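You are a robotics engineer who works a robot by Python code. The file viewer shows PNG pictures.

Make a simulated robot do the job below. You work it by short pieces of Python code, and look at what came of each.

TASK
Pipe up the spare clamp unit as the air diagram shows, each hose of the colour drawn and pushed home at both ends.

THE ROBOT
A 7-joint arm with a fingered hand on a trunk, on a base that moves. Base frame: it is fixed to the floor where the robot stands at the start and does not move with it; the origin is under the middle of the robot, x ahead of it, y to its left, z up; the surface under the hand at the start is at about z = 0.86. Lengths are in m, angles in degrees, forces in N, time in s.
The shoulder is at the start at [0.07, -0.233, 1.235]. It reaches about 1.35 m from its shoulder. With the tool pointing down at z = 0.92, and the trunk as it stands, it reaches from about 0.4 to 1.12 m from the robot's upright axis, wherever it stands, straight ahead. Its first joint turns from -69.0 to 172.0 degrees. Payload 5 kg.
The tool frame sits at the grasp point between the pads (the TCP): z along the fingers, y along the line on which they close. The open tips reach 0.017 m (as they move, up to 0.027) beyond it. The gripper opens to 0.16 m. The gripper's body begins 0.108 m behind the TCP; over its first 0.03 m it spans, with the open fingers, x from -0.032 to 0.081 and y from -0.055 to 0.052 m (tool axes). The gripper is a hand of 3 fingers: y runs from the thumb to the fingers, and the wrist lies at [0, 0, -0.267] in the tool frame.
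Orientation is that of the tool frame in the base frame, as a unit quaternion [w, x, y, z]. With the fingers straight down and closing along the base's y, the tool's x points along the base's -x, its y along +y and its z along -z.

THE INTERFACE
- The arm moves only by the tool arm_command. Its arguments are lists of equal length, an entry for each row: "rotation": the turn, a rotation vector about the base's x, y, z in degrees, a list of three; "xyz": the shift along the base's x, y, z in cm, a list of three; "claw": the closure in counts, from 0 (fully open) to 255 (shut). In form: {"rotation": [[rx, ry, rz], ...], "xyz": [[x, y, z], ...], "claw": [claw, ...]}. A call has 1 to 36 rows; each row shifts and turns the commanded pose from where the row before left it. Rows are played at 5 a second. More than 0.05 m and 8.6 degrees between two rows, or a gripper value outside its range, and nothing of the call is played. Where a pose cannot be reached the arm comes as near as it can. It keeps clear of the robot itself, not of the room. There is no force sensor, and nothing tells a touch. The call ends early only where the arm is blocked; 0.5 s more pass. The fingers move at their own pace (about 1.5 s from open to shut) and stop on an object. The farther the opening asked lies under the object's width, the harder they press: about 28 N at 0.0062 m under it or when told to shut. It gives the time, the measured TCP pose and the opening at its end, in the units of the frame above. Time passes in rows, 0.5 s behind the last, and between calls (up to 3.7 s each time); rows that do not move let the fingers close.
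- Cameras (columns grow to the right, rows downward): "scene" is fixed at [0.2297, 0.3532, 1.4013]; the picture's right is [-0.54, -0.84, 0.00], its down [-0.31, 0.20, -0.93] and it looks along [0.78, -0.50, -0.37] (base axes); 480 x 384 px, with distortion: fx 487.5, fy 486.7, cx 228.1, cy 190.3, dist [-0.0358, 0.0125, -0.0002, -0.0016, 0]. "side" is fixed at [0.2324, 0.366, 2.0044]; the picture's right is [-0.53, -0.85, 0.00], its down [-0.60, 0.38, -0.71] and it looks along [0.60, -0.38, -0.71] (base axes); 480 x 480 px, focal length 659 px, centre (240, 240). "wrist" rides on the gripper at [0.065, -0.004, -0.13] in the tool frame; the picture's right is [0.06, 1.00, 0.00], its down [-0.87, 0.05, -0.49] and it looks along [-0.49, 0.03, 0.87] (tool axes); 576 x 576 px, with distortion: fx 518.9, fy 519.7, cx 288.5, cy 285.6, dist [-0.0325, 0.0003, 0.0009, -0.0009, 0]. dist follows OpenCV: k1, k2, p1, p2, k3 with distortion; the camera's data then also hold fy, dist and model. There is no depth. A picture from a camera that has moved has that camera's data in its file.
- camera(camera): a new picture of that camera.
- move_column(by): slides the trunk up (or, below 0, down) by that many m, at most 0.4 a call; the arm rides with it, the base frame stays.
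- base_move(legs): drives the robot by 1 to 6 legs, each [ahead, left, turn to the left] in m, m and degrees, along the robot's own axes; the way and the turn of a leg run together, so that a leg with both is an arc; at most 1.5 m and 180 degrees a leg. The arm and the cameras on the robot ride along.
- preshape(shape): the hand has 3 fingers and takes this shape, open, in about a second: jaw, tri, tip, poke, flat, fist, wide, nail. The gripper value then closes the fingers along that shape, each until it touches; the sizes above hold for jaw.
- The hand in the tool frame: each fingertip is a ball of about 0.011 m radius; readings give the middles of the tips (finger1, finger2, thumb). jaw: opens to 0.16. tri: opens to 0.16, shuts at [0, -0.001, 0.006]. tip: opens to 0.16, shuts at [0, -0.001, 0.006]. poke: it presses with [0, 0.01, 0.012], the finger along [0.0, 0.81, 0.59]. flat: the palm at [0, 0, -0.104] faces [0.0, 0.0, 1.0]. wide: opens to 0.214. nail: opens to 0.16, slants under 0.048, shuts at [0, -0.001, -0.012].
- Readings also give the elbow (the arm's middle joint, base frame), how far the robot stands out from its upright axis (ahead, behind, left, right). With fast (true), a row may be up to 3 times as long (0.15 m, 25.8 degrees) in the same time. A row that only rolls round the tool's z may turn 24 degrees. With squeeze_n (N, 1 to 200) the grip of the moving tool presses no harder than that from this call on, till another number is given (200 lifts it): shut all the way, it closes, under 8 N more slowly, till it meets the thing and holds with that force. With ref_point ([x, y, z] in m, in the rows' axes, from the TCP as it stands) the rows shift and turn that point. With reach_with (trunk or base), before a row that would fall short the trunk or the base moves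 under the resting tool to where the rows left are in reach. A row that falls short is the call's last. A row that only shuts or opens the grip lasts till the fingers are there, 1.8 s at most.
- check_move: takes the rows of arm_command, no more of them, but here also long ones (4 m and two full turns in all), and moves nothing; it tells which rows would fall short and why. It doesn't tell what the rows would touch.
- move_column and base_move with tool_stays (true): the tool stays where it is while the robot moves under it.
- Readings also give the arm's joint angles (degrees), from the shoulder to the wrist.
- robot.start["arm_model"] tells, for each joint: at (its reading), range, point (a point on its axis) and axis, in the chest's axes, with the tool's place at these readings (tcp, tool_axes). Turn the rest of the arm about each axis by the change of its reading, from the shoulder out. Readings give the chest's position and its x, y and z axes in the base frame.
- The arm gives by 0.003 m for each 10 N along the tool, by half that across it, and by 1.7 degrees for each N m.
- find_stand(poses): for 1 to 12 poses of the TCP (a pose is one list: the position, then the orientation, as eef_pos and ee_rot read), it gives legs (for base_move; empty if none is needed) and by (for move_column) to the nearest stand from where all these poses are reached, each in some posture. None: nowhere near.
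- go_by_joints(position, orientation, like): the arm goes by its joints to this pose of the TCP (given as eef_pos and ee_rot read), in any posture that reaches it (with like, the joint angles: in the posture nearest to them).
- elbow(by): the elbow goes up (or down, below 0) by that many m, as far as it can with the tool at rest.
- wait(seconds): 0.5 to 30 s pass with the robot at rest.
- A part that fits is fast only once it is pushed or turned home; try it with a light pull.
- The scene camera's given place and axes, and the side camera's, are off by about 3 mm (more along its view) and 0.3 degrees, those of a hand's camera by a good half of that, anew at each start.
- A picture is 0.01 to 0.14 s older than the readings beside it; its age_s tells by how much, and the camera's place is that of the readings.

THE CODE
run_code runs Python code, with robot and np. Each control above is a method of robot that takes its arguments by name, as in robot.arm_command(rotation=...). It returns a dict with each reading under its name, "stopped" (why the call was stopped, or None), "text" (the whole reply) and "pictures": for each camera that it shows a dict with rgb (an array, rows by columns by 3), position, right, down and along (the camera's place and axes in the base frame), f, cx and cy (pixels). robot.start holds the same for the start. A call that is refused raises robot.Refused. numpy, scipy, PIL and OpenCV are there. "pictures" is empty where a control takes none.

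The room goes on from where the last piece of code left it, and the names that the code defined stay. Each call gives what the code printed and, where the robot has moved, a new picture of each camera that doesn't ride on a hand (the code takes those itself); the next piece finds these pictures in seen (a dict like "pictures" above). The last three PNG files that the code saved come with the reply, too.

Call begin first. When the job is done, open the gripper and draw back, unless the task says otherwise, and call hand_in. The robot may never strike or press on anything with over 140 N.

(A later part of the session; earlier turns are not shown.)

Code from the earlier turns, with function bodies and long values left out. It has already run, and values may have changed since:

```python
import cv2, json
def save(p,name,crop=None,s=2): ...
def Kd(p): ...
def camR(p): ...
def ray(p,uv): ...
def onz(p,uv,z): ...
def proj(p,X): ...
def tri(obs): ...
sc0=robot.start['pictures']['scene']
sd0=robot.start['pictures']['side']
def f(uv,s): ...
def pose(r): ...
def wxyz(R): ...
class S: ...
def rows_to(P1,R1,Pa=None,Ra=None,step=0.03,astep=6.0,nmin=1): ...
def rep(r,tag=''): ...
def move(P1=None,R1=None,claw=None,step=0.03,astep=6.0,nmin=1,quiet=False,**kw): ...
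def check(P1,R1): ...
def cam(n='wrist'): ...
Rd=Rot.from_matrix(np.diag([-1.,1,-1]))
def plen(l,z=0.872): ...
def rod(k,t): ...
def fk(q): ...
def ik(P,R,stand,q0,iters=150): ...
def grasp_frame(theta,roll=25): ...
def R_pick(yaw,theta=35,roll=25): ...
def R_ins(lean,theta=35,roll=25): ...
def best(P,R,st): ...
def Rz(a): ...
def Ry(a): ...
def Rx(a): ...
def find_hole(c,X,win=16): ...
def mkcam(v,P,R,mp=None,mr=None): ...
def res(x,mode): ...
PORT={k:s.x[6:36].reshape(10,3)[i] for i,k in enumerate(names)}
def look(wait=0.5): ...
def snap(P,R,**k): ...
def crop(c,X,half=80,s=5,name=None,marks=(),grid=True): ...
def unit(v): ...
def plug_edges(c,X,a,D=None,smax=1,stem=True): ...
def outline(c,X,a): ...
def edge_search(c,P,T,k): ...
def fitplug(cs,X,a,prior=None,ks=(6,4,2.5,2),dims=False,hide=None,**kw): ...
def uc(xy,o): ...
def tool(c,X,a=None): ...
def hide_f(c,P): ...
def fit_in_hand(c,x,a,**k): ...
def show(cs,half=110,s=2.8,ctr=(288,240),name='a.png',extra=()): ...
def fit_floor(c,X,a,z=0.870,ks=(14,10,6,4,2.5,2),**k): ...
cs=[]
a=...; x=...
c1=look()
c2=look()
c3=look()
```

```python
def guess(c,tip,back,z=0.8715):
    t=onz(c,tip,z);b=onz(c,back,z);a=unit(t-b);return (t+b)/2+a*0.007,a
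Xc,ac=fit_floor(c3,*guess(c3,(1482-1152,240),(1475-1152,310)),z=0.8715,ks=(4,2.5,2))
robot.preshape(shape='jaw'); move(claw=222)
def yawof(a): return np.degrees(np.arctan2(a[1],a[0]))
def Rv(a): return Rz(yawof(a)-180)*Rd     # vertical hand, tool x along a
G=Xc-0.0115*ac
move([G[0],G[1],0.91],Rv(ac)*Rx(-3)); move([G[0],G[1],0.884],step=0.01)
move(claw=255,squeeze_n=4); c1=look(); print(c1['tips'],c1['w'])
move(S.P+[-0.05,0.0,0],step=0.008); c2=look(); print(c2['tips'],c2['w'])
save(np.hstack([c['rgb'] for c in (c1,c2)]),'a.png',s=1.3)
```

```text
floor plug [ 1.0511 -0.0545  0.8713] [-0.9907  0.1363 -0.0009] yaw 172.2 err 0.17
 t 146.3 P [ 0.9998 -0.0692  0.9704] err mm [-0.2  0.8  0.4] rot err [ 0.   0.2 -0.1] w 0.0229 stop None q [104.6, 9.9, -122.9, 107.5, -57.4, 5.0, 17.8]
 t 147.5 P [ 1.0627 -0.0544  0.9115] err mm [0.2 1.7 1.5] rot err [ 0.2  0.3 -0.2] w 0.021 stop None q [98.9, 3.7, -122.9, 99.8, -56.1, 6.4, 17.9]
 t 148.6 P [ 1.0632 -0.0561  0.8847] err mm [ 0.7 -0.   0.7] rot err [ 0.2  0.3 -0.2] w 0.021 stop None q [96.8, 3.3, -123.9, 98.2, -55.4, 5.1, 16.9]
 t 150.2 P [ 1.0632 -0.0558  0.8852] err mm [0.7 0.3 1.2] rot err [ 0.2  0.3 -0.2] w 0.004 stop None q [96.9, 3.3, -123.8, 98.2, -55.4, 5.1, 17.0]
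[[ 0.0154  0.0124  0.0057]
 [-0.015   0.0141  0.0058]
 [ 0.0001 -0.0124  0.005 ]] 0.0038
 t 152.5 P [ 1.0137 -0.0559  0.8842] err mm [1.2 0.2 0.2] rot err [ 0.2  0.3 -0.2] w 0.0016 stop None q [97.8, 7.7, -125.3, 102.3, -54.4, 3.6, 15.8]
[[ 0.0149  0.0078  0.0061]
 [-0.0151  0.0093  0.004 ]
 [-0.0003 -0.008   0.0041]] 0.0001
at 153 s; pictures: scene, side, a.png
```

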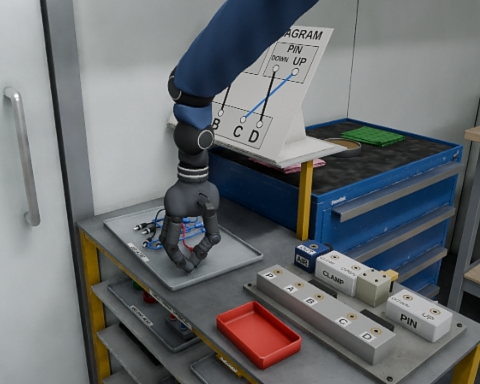

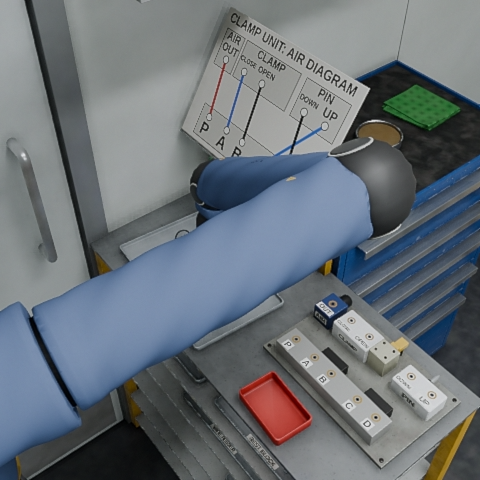

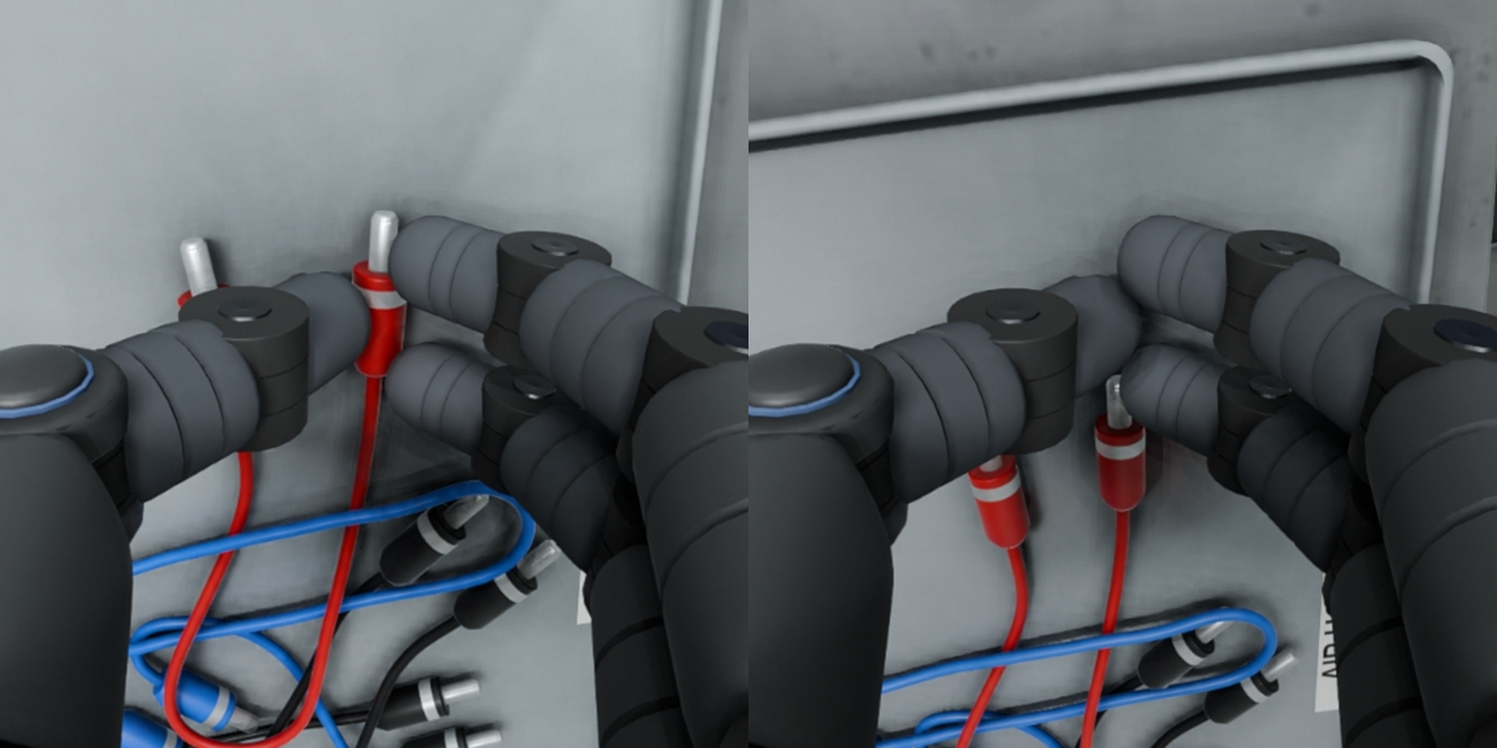

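```python
move(claw=222); move(S.P+[0,0,0.03]); v=snap([1.035,-0.056,0.915],S.R)
Xc,ac=fit_floor(v,*guess(c2,(1116/1.3-576,378/1.3),(1122/1.3-576,510/1.3)),z=0.8715,ks=(6,4,2.5,2))
G=Xc-0.012*ac
move([G[0],G[1],0.91]); move([G[0],G[1],0.8855],step=0.01)
robot.arm_command(rotation=[[0,0,0]]*8,xyz=[[0,-0.27,0]]*8,claw=[222-9*i for i in range(1,9)],squeeze_n=10); S.P=S.P+[0,-0.0216,0]; S.claw=150
move(S.P+[0,0,0.05]); move([1.0,-0.07,0.97],Rz(-7.5)*Rd); robot.preshape(shape='nail'); S.claw=0; c3=look()
save(c3,'a.png',s=2)
```

```text
t 153.9 P [ 1.0142 -0.0557  0.8849] err mm [1.7 0.4 0.9] rot err [ 0.2  0.3 -0.2] w 0.0205 stop None q [97.9, 7.7, -125.3, 102.4, -54.4, 3.6, 15.9]
 t 154.6 P [ 1.0135 -0.0553  0.9163] err mm [1.  0.8 2.3] rot err [ 0.1  0.1 -0.2] w 0.0207 stop None q [99.7, 8.2, -124.3, 103.9, -55.2, 4.7, 16.7]
 t 155.3 P [ 1.036  -0.0539  0.9172] err mm [1.  2.1 2.2] rot err [ 0.3  0.2 -0.3] w 0.0207 stop None q [99.3, 6.3, -123.4, 102.2, -55.9, 5.4, 17.3]
floor plug [ 1.0434 -0.0592  0.8714] [-0.9988  0.0483  0.0052] yaw 177.2 err 0.24
 t 156.5 P [ 1.0559 -0.0596  0.9108] err mm [0.5 0.2 0.8] rot err [ 0.3  0.2 -0.3] w 0.0207 stop None q [98.4, 4.4, -123.0, 99.6, -56.2, 6.1, 17.0]
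 t 157.5 P [ 1.0552 -0.0598  0.8862] err mm [-0.2  0.   0.7] rot err [ 0.3  0.2 -0.3] w 0.0207 stop None q [96.5, 4.1, -123.9, 98.2, -55.5, 4.8, 16.1]
 t 160.4 P [ 1.0578 -0.0818  0.9377] err mm [ 2.4 -0.4  2.2] rot err [ 0.1  0.1 -0.3] w 0.0651 stop None q [99.7, 5.2, -121.4, 98.0, -58.0, 8.3, 15.1]
 t 161.6 P [ 0.9997 -0.0708  0.9709] err mm [-0.3 -0.8  0.9] rot err [ 0.1 -0.  -0.2] w 0.0651 stop None q [103.1, 10.8, -121.1, 107.0, -59.2, 4.3, 16.6]
at 163 s; pictures: scene, side, a.png
```

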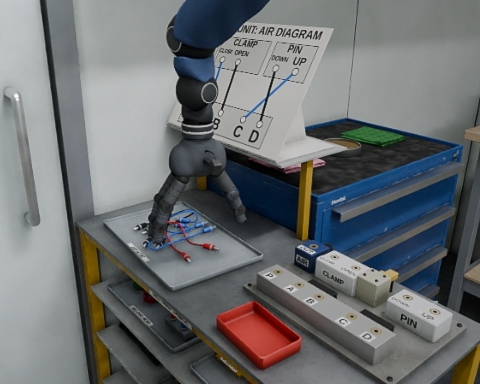

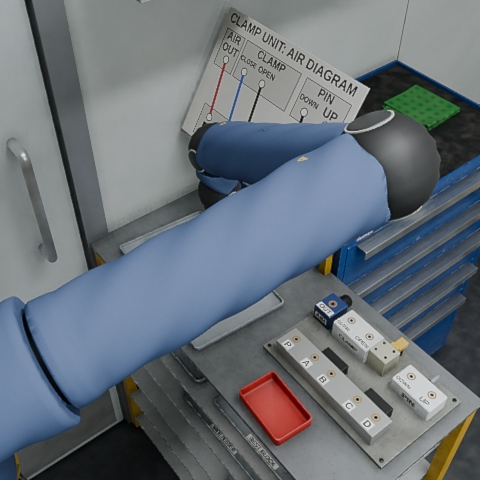

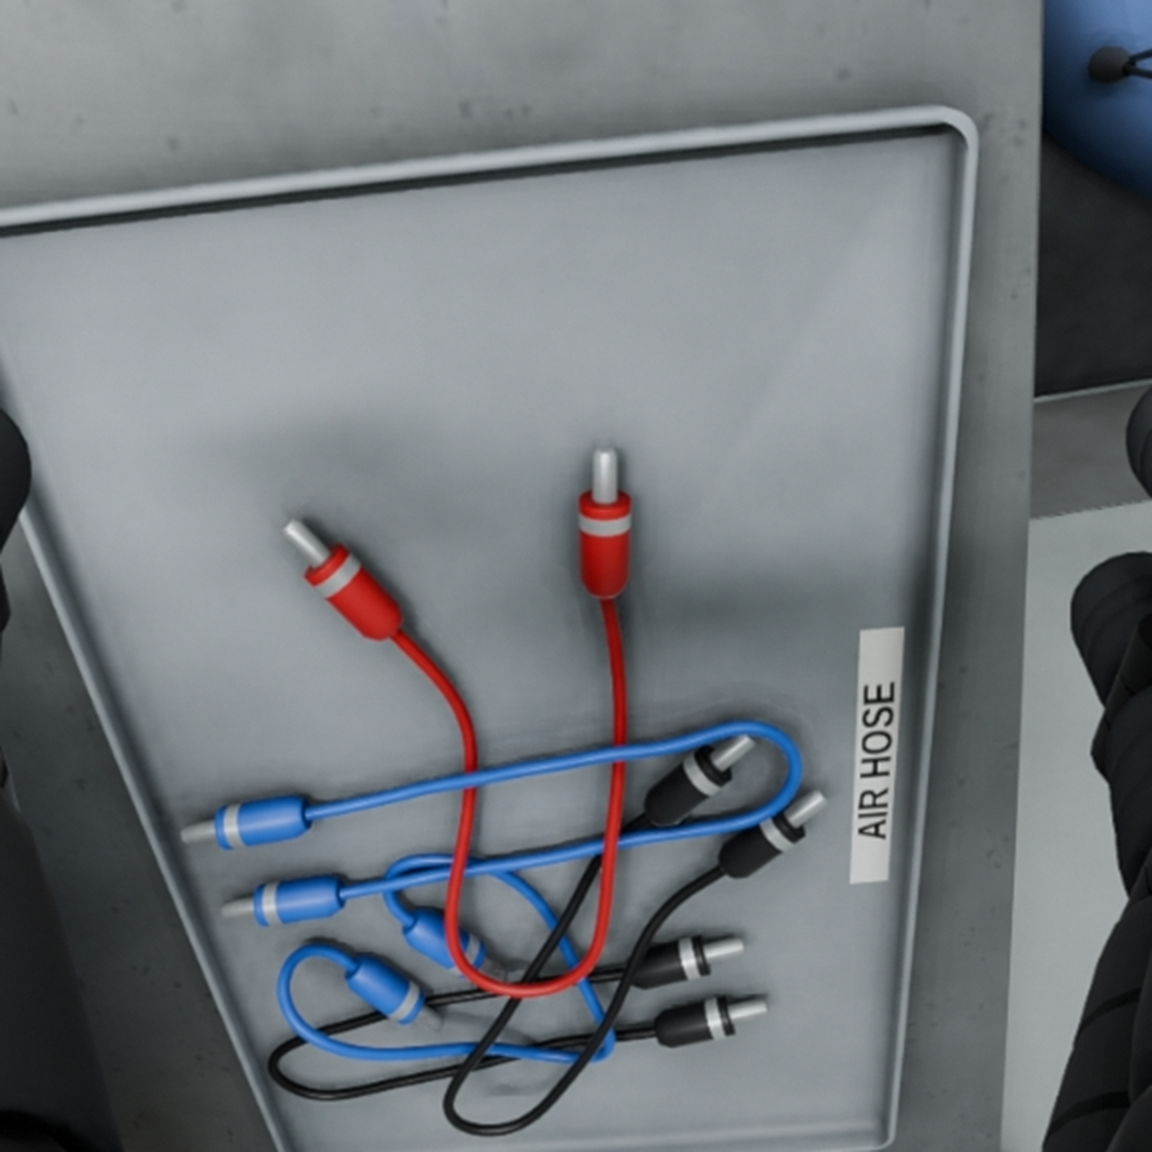

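```python
Xc,ac=fit_floor(c3,*guess(c3,(303,224),(302,298)),z=0.8715,ks=(4,2.5,2))
G=Xc-0.0115*ac
move([G[0],G[1],0.90],Rv(ac)*Rx(-1.5),claw=218); cs=[]
x,a=None,None
for z in [0.873,0.869,0.866]:
    c=snap([G[0],G[1],z],S.R,step=0.01); print(c['tips'].ravel())
    x,a=fit_in_hand(c,*(tool(c,Xc,ac)),ks=(5,3,2)); cs.append(c); print(proj(c,c['fit'][0]))
move(claw=255,squeeze_n=5); c1=look(); print(c1['tips'],c1['w'])
move(S.P+[0,0,0.012],step=0.006); c2=look(); print(c2['tips'],c2['w'])
for c in (c1,c2): x,a=fit_in_hand(c,x,a)
show([cs[-1],c1,c2],ctr=(288,260))
```

```text
floor plug [ 1.0437 -0.0679  0.8712] [-0.9979  0.064  -0.0045] yaw 176.3 err 0.06
 t 164.0 P [ 1.0567 -0.0672  0.8988] err mm [ 1.5  1.4 -1.2] rot err [ 0.2  0.5 -0.5] w 0.1136 stop None q [96.7, 4.3, -122.2, 98.4, -57.9, 3.7, 12.1]
 t 165.2 P [ 1.0566 -0.0683  0.8727] err mm [ 1.4  0.3 -0.3] rot err [ 0.1  0.3 -0.5] w 0.041 stop None q [94.7, 4.0, -123.1, 96.9, -57.0, 2.2, 11.3]
[ 0.0153  0.022  -0.0121 -0.0145  0.022  -0.012   0.0004 -0.0261 -0.0125]
plug world [ 1.0432 -0.0679  0.872 ] [-0.9983  0.0578 -0.0045] tool [ 0.0123 -0.0003  0.0009] [ 0.9999 -0.0105  0.0075] err 0.2
[292.3313 219.4246]
 t 166.4 P [ 1.0558 -0.0677  0.8679] err mm [ 0.6  0.9 -1.1] rot err [ 0.1  0.3 -0.5] w 0.0234 stop None q [94.4, 3.9, -123.3, 96.6, -56.9, 2.1, 11.0]
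[ 0.0153  0.022  -0.0121 -0.0145  0.022  -0.012  -0.0002 -0.0241 -0.0127]
plug world [ 1.0434 -0.0681  0.872 ] [-0.9974  0.0699 -0.0189] tool [ 0.0127 -0.0009 -0.0032] [0.9998 0.0014 0.0223] err 0.24
[290.1829 223.9077]
 t 167.4 P [ 1.056  -0.0677  0.8661] err mm [0.8 0.9 0.1] rot err [ 0.1  0.3 -0.5] w 0.0235 stop None q [94.1, 3.9, -123.4, 96.5, -56.8, 1.9, 10.9]
[ 0.0153  0.022  -0.0121 -0.0145  0.022  -0.012  -0.0002 -0.0241 -0.0127]
plug world [ 1.0432 -0.0678  0.8719] [-0.9977  0.0677 -0.01  ] tool [ 0.0124 -0.0004 -0.0058] [ 0.9999 -0.0012  0.0134] err 0.24
[292.0106 228.985 ]
 t 169.2 P [ 1.0559 -0.0676  0.8661] err mm [0.7 1.  0.1] rot err [ 0.1  0.3 -0.5] w 0.0059 stop None q [94.1, 3.9, -123.4, 96.5, -56.8, 1.9, 10.9]
[[ 0.0152  0.0122 -0.0125]
 [-0.0151  0.0115 -0.0119]
 [ 0.0001 -0.0154 -0.0135]] 0.0057
 t 170.4 P [ 1.0564 -0.0677  0.8786] err mm [1.2 0.9 0.6] rot err [ 0.1  0.3 -0.5] w 0.0052 stop None q [94.9, 4.2, -122.7, 97.2, -57.4, 2.4, 11.3]
[[ 0.0152  0.0122 -0.0125]
 [-0.0151  0.0115 -0.0119]
 [ 0.0001 -0.0154 -0.0135]] 0.0052
plug world [ 1.043  -0.0688  0.8721] [-0.9986  0.0505  0.0126] tool [ 0.0125 -0.0014 -0.006 ] [ 0.9998 -0.0178 -0.0096] err 0.0
plug world [ 1.0432 -0.0693  0.8836] [-0.9988  0.0422  0.024 ] tool [ 0.0125 -0.0016 -0.006 ] [ 0.9995 -0.0251 -0.0213] err 0.03
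at 171 s; pictures: scene, side, a.png
```

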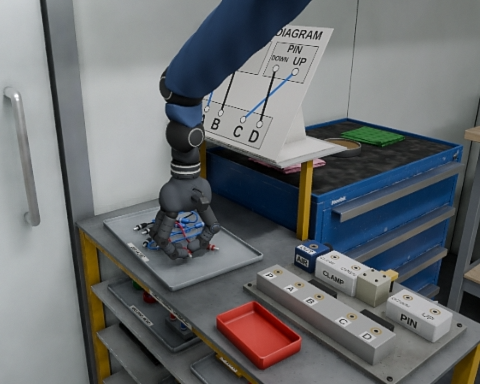

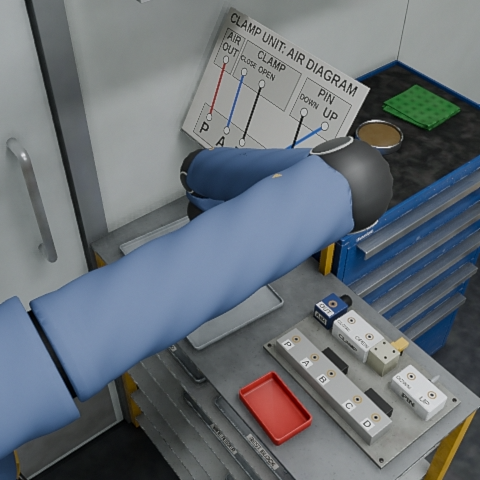

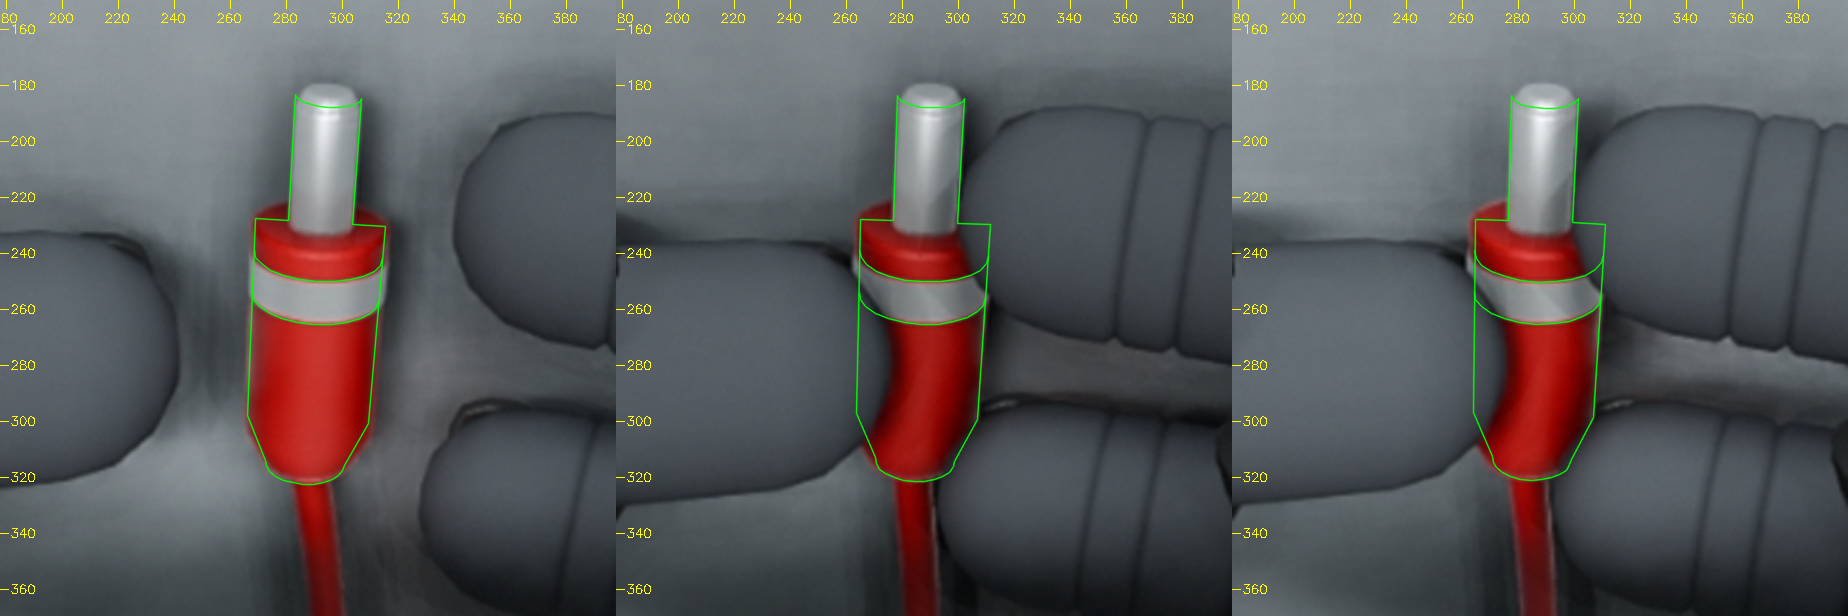

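```python
move([0.98,-0.066,0.895],step=0.01,squeeze_n=8); c1=look(); s1=cam('scene')
move([0.90,-0.06,0.91],step=0.01); c2=look(); s2=cam('scene')
for c in (c1,c2): x,a=fit_in_hand(c,x,a)
save(np.hstack([c['rgb'] for c in (c1,c2)]),'a.png',s=1.4)
save(s2,'b.png',crop=(90,160,330,340),s=4)
```

```text
t 173.0 P [ 0.9799 -0.0646  0.8954] err mm [-0.1  1.4  0.4] rot err [ 0.1  0.3 -0.5] w 0.0042 stop None q [96.9, 11.6, -123.4, 104.3, -57.5, 0.4, 9.8]
 t 175.8 P [ 0.9012 -0.0602  0.9103] err mm [ 1.2 -0.2  0.3] rot err [ 0.1  0.3 -0.5] w 0.0042 stop None q [98.8, 19.8, -124.6, 110.9, -57.8, -1.6, 7.1]
plug world [ 0.9698 -0.0668  0.8966] [-0.9987  0.0479 -0.0172] tool [ 0.0105 -0.0018 -0.0014] [ 0.9996 -0.0205  0.0202] err 0.04
plug world [ 0.8889 -0.0611  0.9146] [-0.9984  0.0566  0.0049] tool [ 0.0117 -0.002  -0.0044] [ 0.9999 -0.0118 -0.0017] err 0.08
at 176 s; pictures: scene, side, a.png, b.png
```

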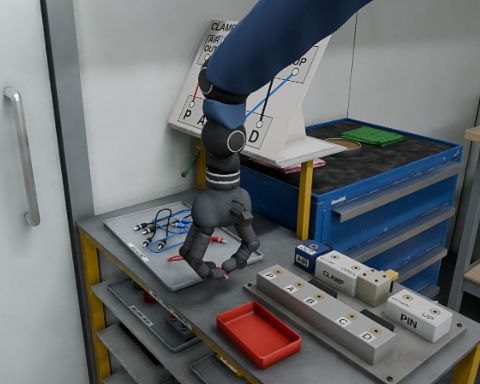

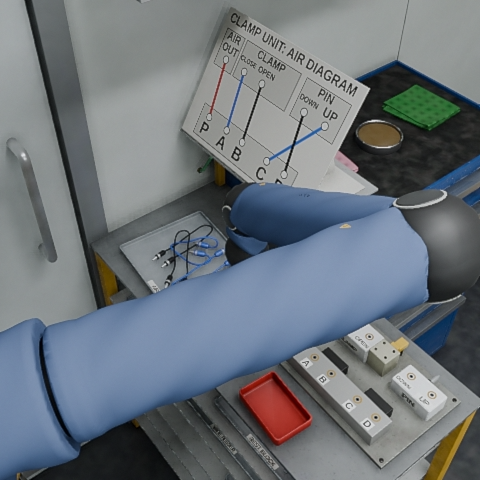

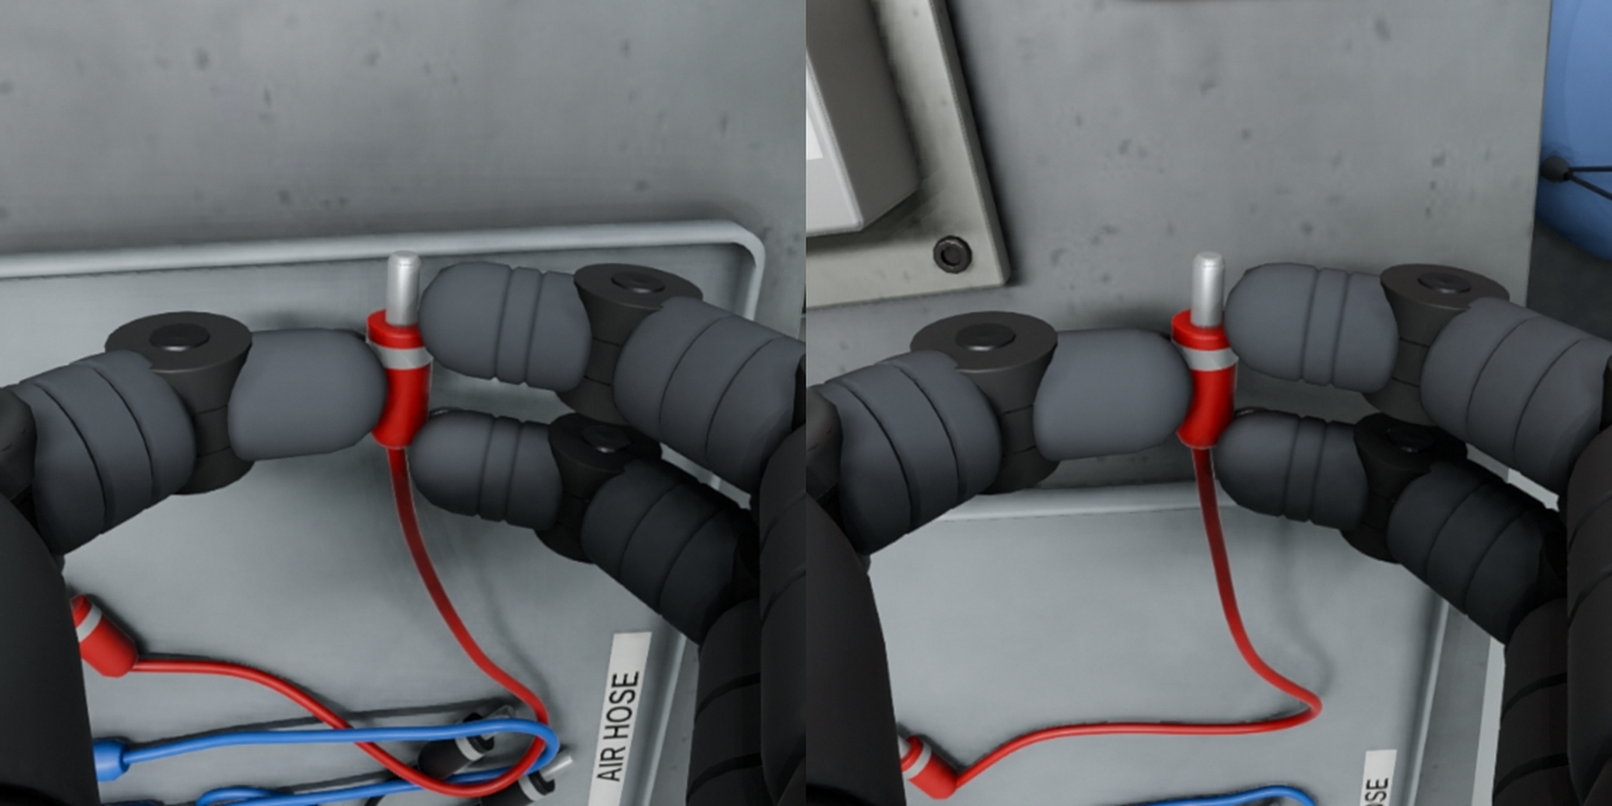

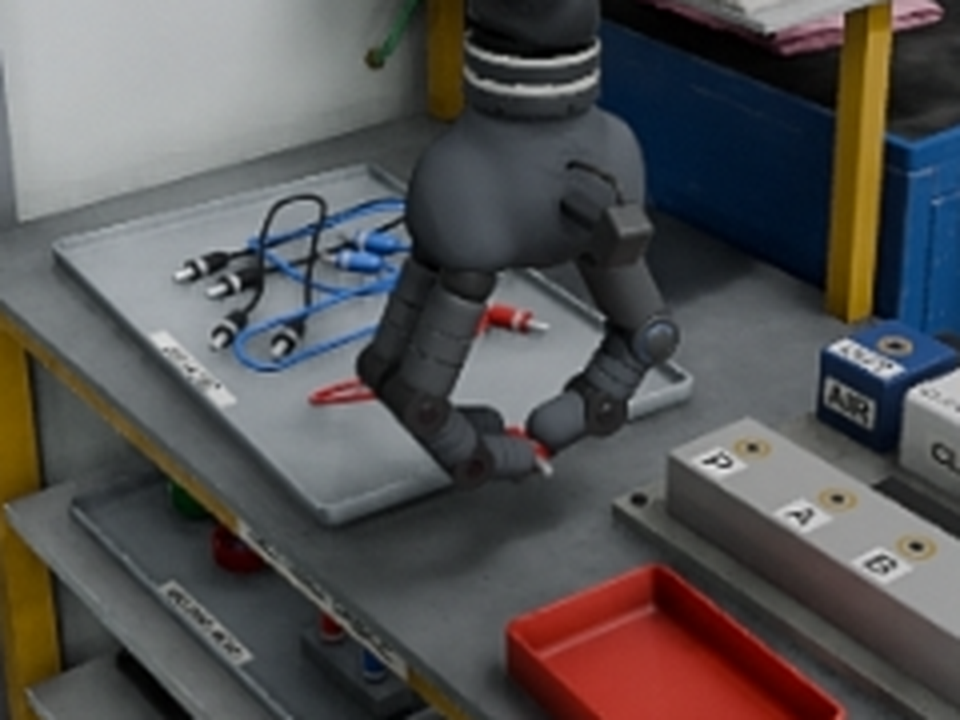

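```python
move([0.93,-0.07,1.03],step=0.015); s1=cam('scene')
move([0.94,-0.08,1.14],step=0.015); s2=cam('scene')
move([0.92,-0.08,1.24],step=0.015); robot.wait(seconds=2); s3=cam('scene'); c=look()
save(np.hstack([v['rgb'][40:330,120:300] for v in (s1,s2,s3)]),'a.png',s=3.4)
save(c,'b.png',s=1.3)
```

```text
t 178.4 P [ 0.9299 -0.0688  1.0306] err mm [-0.1  1.2  0.6] rot err [ 0.1  0.3 -0.5] w 0.0045 stop None q [107.3, 19.4, -118.5, 113.4, -63.2, 7.8, 10.8]
 t 180.6 P [ 0.9377 -0.0781  1.1402] err mm [-2.3  1.9  0.2] rot err [ 0.1  0.3 -0.5] w 0.0045 stop None q [115.3, 20.1, -114.3, 113.1, -67.1, 17.3, 10.6]
 t 182.7 P [ 0.9183 -0.0795  1.2393] err mm [-1.7  0.5 -0.7] rot err [ 0.1  0.3 -0.5] w 0.0045 stop None q [122.5, 22.7, -111.4, 113.5, -70.8, 25.5, 8.6]
at 185 s; pictures: scene, side, a.png, b.png
```

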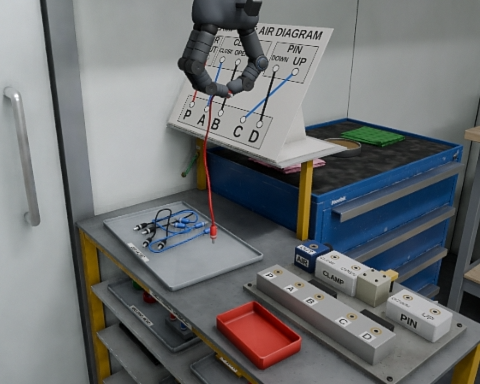

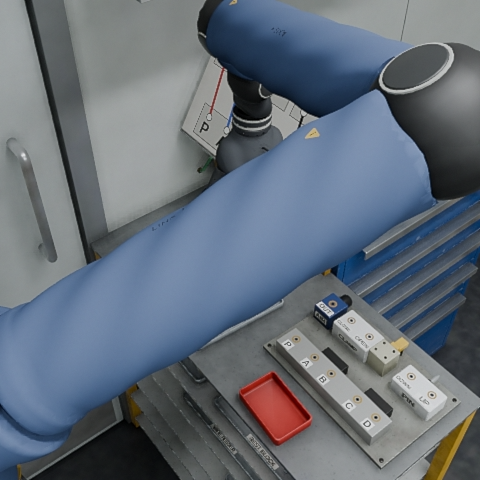

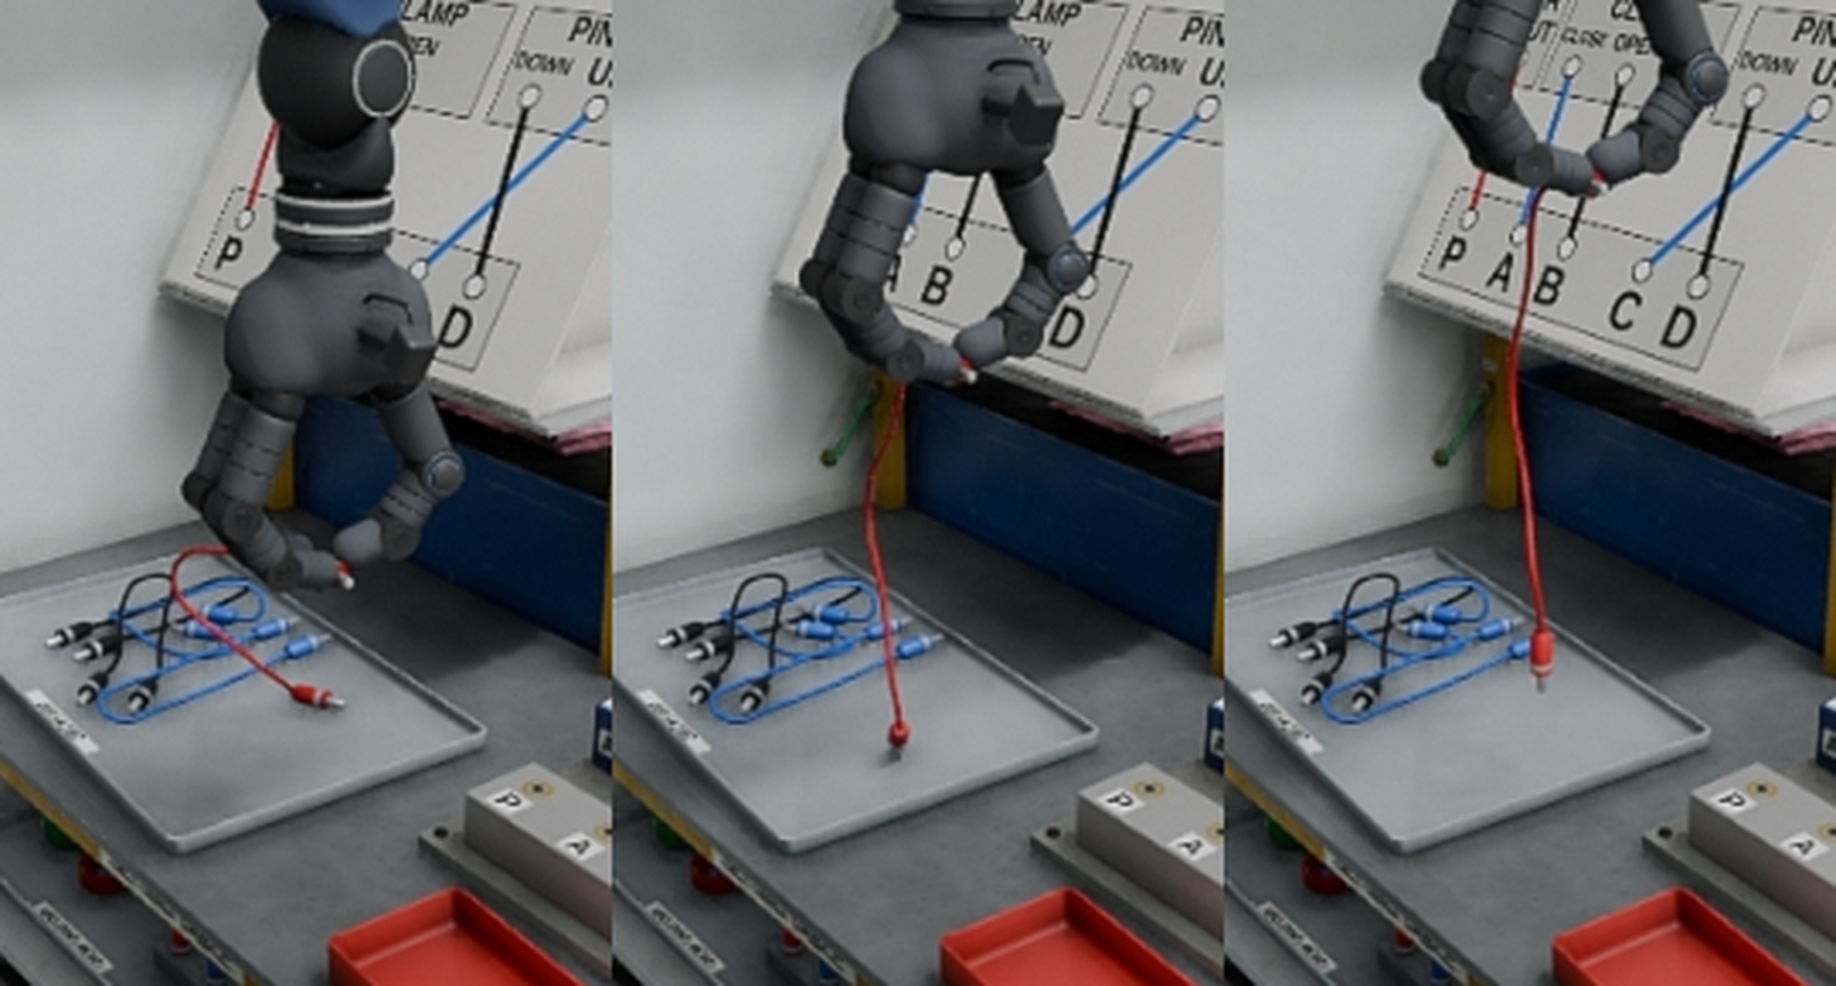

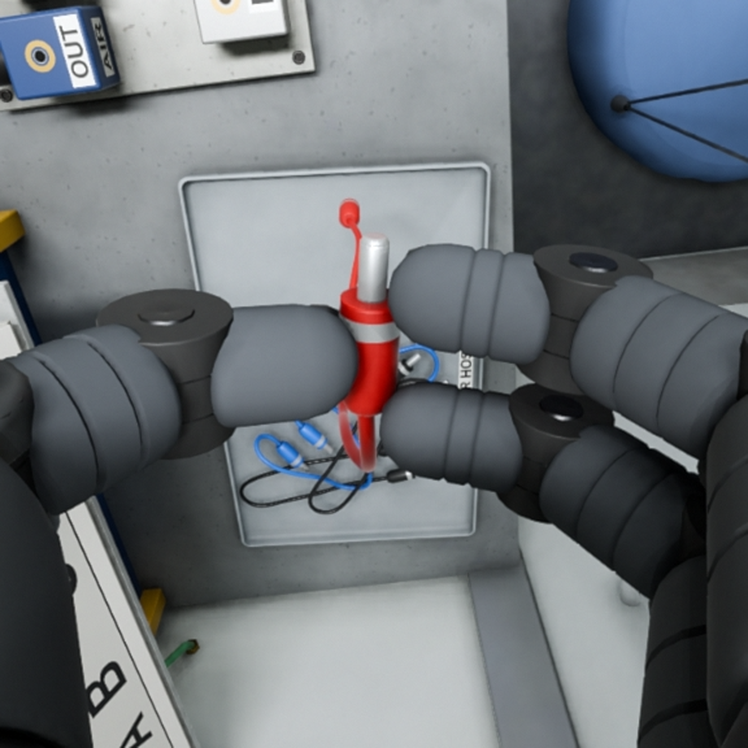

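```python
X,e=tri([(c,np.array([349,214])/1.3),(s3,np.array([(1541-1224)/3.4+120,652/3.4+40]))]);print(X,e)
hang=X-c['P']; print(hang)
tgt=PORT['OUT']+[0,0,0.025+0.03]
move(S.P+[-0.05,0,0.05],step=0.01); move(tgt-hang,step=0.008); robot.wait(seconds=3)
c=look(); s1=cam('scene'); s2=cam('side')
save(np.hstack([crop(c,tgt,40,8,marks=[PORT['OUT'],tgt]),crop(s1,tgt-[0,0,0.02],40,8,marks=[PORT['OUT'],tgt]),crop(s2,tgt,40,8,marks=[PORT['OUT'],tgt])]),'a.png',s=1)
```

```text
[ 0.9717 -0.0892  0.9644] [[0.4, 0.3], [0.2, 0.0]]
[ 0.0528 -0.0093 -0.276 ]
 t 187.4 P [ 0.8697 -0.0793  1.2902] err mm [-0.3  0.7  0.2] rot err [ 0.1  0.3 -0.5] w 0.0046 stop None q [129.8, 26.6, -115.2, 115.2, -69.8, 30.6, 5.2]
 t 193.6 P [ 0.8273 -0.2651  1.2477] err mm [-0.6  1.4  1. ] rot err [ 0.1  0.3 -0.5] w 0.0046 stop None q [123.7, 22.0, -125.0, 90.3, -69.7, 32.0, -16.6]
at 197 s; pictures: scene, side, a.png
```

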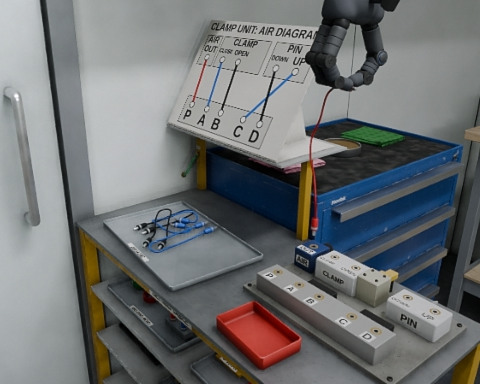

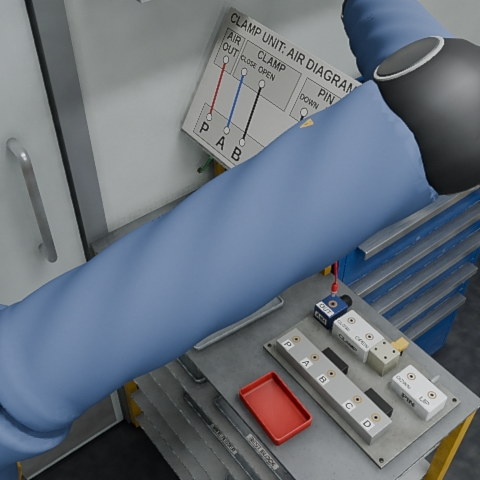

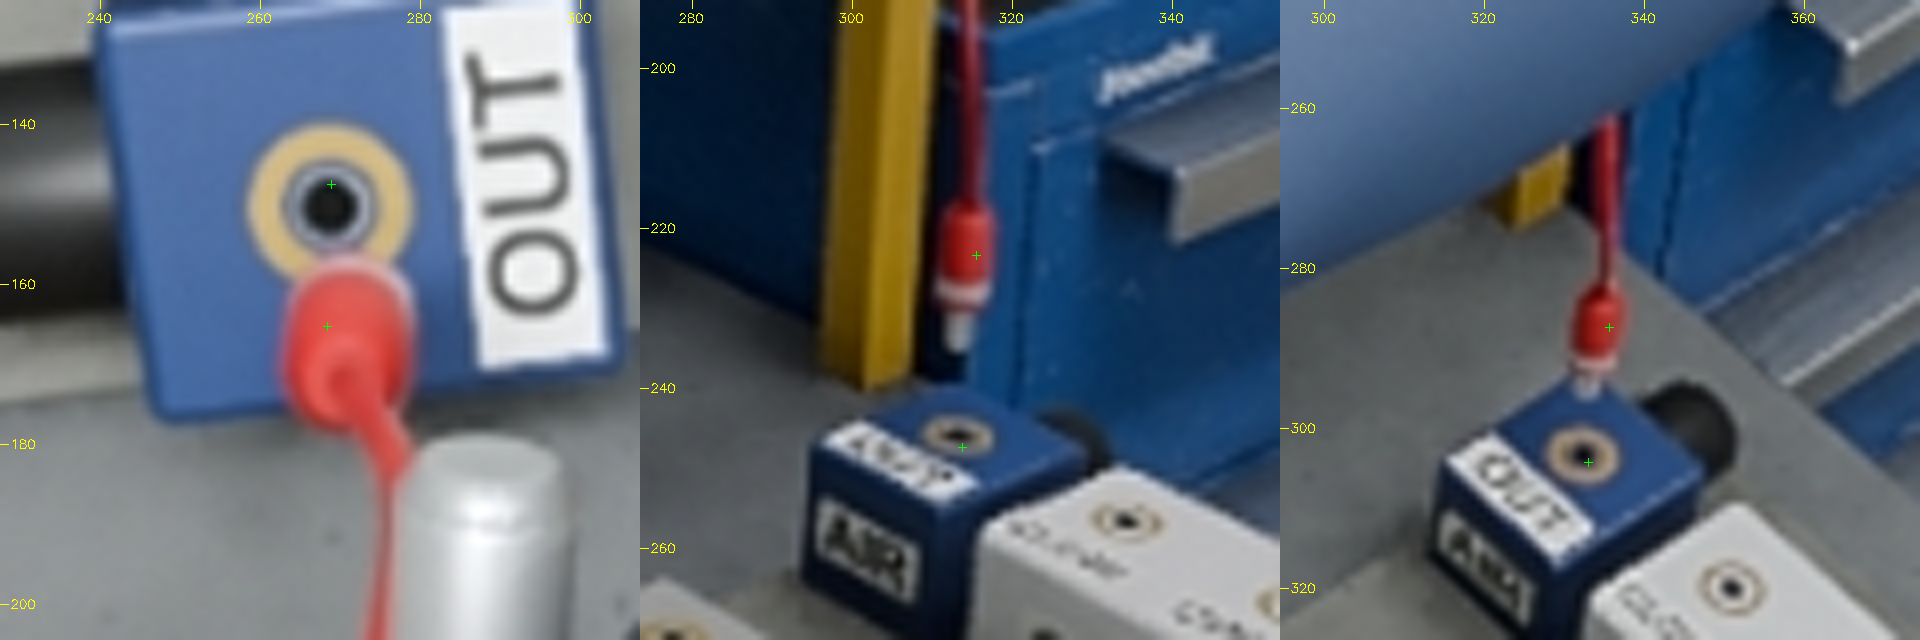

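```python
def ring_center(c,X,R=0.0087):
    """refine port centre from the outer edge of the yellow ring and the hole"""
    t=np.radians(np.arange(0,360,15)); P=X+R*np.c_[np.cos(t),np.sin(t),0*t]; T=np.c_[-np.sin(t),np.cos(t),0*t]
    return P,T
def align(c,key,uv=None,win=6):
    X=PORT[key]
    if uv is None: uv=find_hole(c,X,win)
    d=uv-proj(c,X); c=dict(c); c['cx']=c['cx']+d[0]; c['cy']=c['cy']+d[1]; print('align',key,d); return c,d
cA,dA=align(c,'OUT',uc((329,206),(227,124,8))*0+find_hole(c,PORT['OUT'],6))
sA,d1=align(s1,'OUT',win=3); sB,d2=align(s2,'OUT',win=3)
X,a=fitplug([cA,sA,sB],tgt-[0,-0.002,0.014],[0,0,-1],ks=(3,2,1.5,1.5)); print(X-PORT['OUT'],a,fitplug.err, 'tip',X+a*0.013-PORT['OUT'])
save(np.hstack([crop(v,X,30,10,marks=outline(v,X,a)+[PORT['OUT']]) for v in (cA,sA,sB)]),'a.png',s=1)
```

```text
align OUT [-0.1495  2.8034]
Traceback (most recent call last):
  File "code34", line 11, in <module>
    sA,d1=align(s1,'OUT',win=3); sB,d2=align(s2,'OUT',win=3)
          ~~~~~^^^^^^^^^^^^^^^^
  File "code34", line 8, in align
    if uv is None: uv=find_hole(c,X,win)
                      ~~~~~~~~~^^^^^^^^^
  File "code12", line 15, in find_hole
    lo,hi=np.percentile(g[m],10),np.percentile(g[m],92)
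                        ~^^^
IndexError: boolean index did not match indexed array along axis 0; size of axis is 384 but size of corresponding boolean axis is 576
at 197 s; pictures: none, as the robot has not moved
```

```python
def find_hole(c,X,win=16):
    uv=proj(c,X); d=np.linalg.norm(np.array(X)-c['position']); rad=0.0033*c['f']/d
    g=cv2.cvtColor(np.asarray(c['rgb']).astype(np.uint8),cv2.COLOR_RGB2GRAY).astype(np.float32); H,W=g.shape
    if not(10<uv[0]<W-10 and 10<uv[1]<H-10): return None
    dog=cv2.GaussianBlur(g,(0,0),rad*0.55)-cv2.GaussianBlur(g,(0,0),rad*1.1)
    x0,y0=int(round(uv[0])),int(round(uv[1])); xa,ya=max(0,x0-win),max(0,y0-win)
    sub=dog[ya:y0+win+1,xa:x0+win+1]; j,i=np.unravel_index(sub.argmin(),sub.shape); x,y=xa+i,ya+j
    if sub.min()>-8: return None
    yy,xx=np.mgrid[0:H,0:W]
    for it in range(3):
        m=(xx-x)**2+(yy-y)**2<(rad*1.3)**2
        lo,hi=np.percentile(g[m],10),np.percentile(g[m],92)
        w=np.clip((hi-g[m])/(hi-lo+1e-6)-0.3,0,0.5)
        x,y=(w*xx[m]).sum()/w.sum(),(w*yy[m]).sum()/w.sum()
    return np.array([x,y])
DS={}
for nm,c0 in (('scene',sc0),('side',sd0)):
    DS[nm]={}
    for k in PORT:
        uv=find_hole(c0,PORT[k],2); 
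        if uv is not None: DS[nm][k]=uv-proj(c0,PORT[k])
    print(nm,{k:np.round(v,1).tolist() for k,v in DS[nm].items()})
def shift(c,d): c=dict(c); c['cx']=c['cx']+d[0]; c['cy']=c['cy']+d[1]; return c
cA,dA=align(c,'OUT'); sA,d1=align(s1,'OUT',win=2); sB,d2=align(s2,'OUT',win=2)
X,a=fitplug([cA,sA,sB],tgt-[0,-0.002,0.014],[0,0,-1],ks=(3,2,1.5,1.5)); print(X-PORT['OUT'],a,fitplug.err, 'tip',X+a*0.013-PORT['OUT'])
save(np.hstack([crop(v,X,30,10,marks=outline(v,X,a)+[PORT['OUT']]) for v in (cA,sA,sB)]),'a.png',s=1)
```

```text
scene {'P': [-0.7, -1.7], 'A': [-0.4, -1.6], 'B': [-0.5, -1.7], 'C': [-0.6, -1.4], 'D': [-0.5, -1.6], 'OUT': [-0.6, -1.4], 'CLOSE': [-0.5, -1.5], 'OPEN': [-0.4, -1.4], 'DOWN': [-0.4, -1.0], 'UP': [-0.2, -0.7]}
side {'P': [-0.7, -1.1], 'A': [-0.8, -1.0], 'B': [-0.7, -1.0], 'C': [-0.9, -0.8], 'D': [-0.8, -0.9], 'OUT': [-0.5, -0.9], 'CLOSE': [-0.6, -0.9], 'OPEN': [-1.5, 1.4], 'DOWN': [-0.6, -0.6], 'UP': [-0.6, -0.5]}
align OUT [-0.1495  2.8034]
align OUT [-0.5274 -1.4225]
align OUT [-0.5594 -0.8643]
[-0.0001  0.0029  0.0415] [-0.0067  0.0453 -0.999 ] 0.2530009592888801 tip [-0.0002  0.0035  0.0285]
at 197 s; pictures: a.png
```

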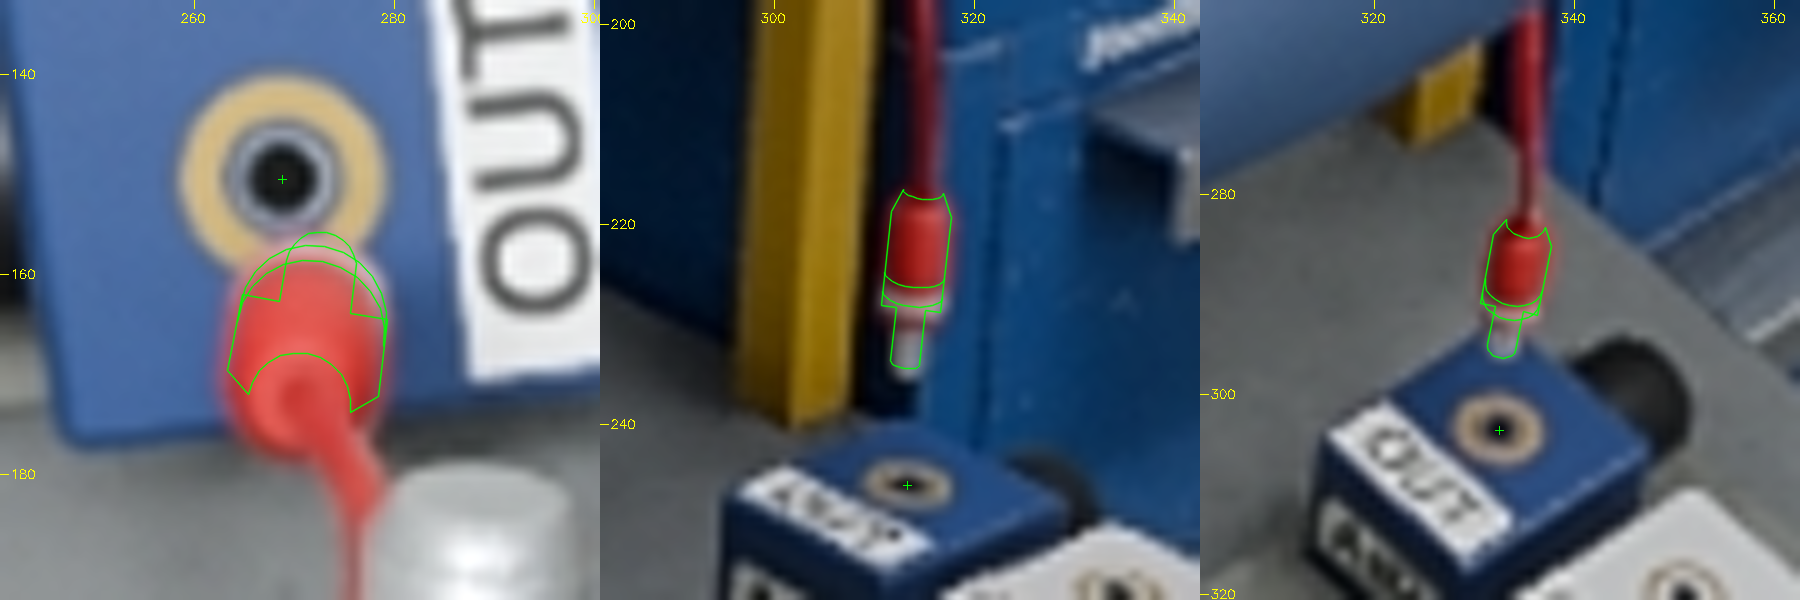

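```python
def dangle_obs(key,X,a,use=('wrist','scene','side'),name='a.png',verbose=True):
    cs=[]
    if 'wrist' in use:
        c=look(0); uv=find_hole(c,PORT[key],5) if dangle_obs.re else None
        if uv is not None: dangle_obs.d=uv-proj(c,PORT[key])
        cs.append(shift(c,dangle_obs.d))
    for n in ('scene','side'):
        if n in use: cs.append(shift(cam(n),DS[n][key]))
    X,a=fitplug(cs,X,a,ks=(3,2,1.5,1.5)); 
    print('tip rel mm',np.round((X+a*0.013-PORT[key])*1000,1),'axis',a,'err',round(fitplug.err,2))
    if name: save(np.hstack([crop(v,X,25,12,marks=outline(v,X,a)+[PORT[key]]) for v in cs]),name,s=1)
    return X,a,cs
d=np.array([0,-0.003,-0.017]); move(S.P+d,step=0.003); X=X+d
dangle_obs.re=True
for i in range(4):
    S.last=robot.wait(seconds=0.7); X,a,cs=dangle_obs('OUT',X,a); print(dangle_obs.d)
```

```text
t 198.8 P [ 0.8255 -0.2692  1.2311] err mm [-2.4  0.3  1.4] rot err [ 0.1  0.3 -0.5] w 0.0045 stop None q [122.5, 22.1, -125.2, 90.3, -69.1, 30.8, -16.5]
tip rel mm [-4.6 -0.3 16.7] axis [-0.1846 -0.0735 -0.9801] err 0.24
[-0.8159  2.3683]
tip rel mm [-5.7  0.5 20.2] axis [-0.1955 -0.0647 -0.9786] err 0.29
[-0.8546  2.362 ]
tip rel mm [-5.6  1.4 22. ] axis [-0.2095 -0.0247 -0.9775] err 0.23
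[-0.8212  2.3737]
tip rel mm [-0.5  2.6 27. ] axis [-0.0155  0.0188 -0.9997] err 0.19
[-0.8468  2.3699]
at 202 s; pictures: scene, side, a.png
```

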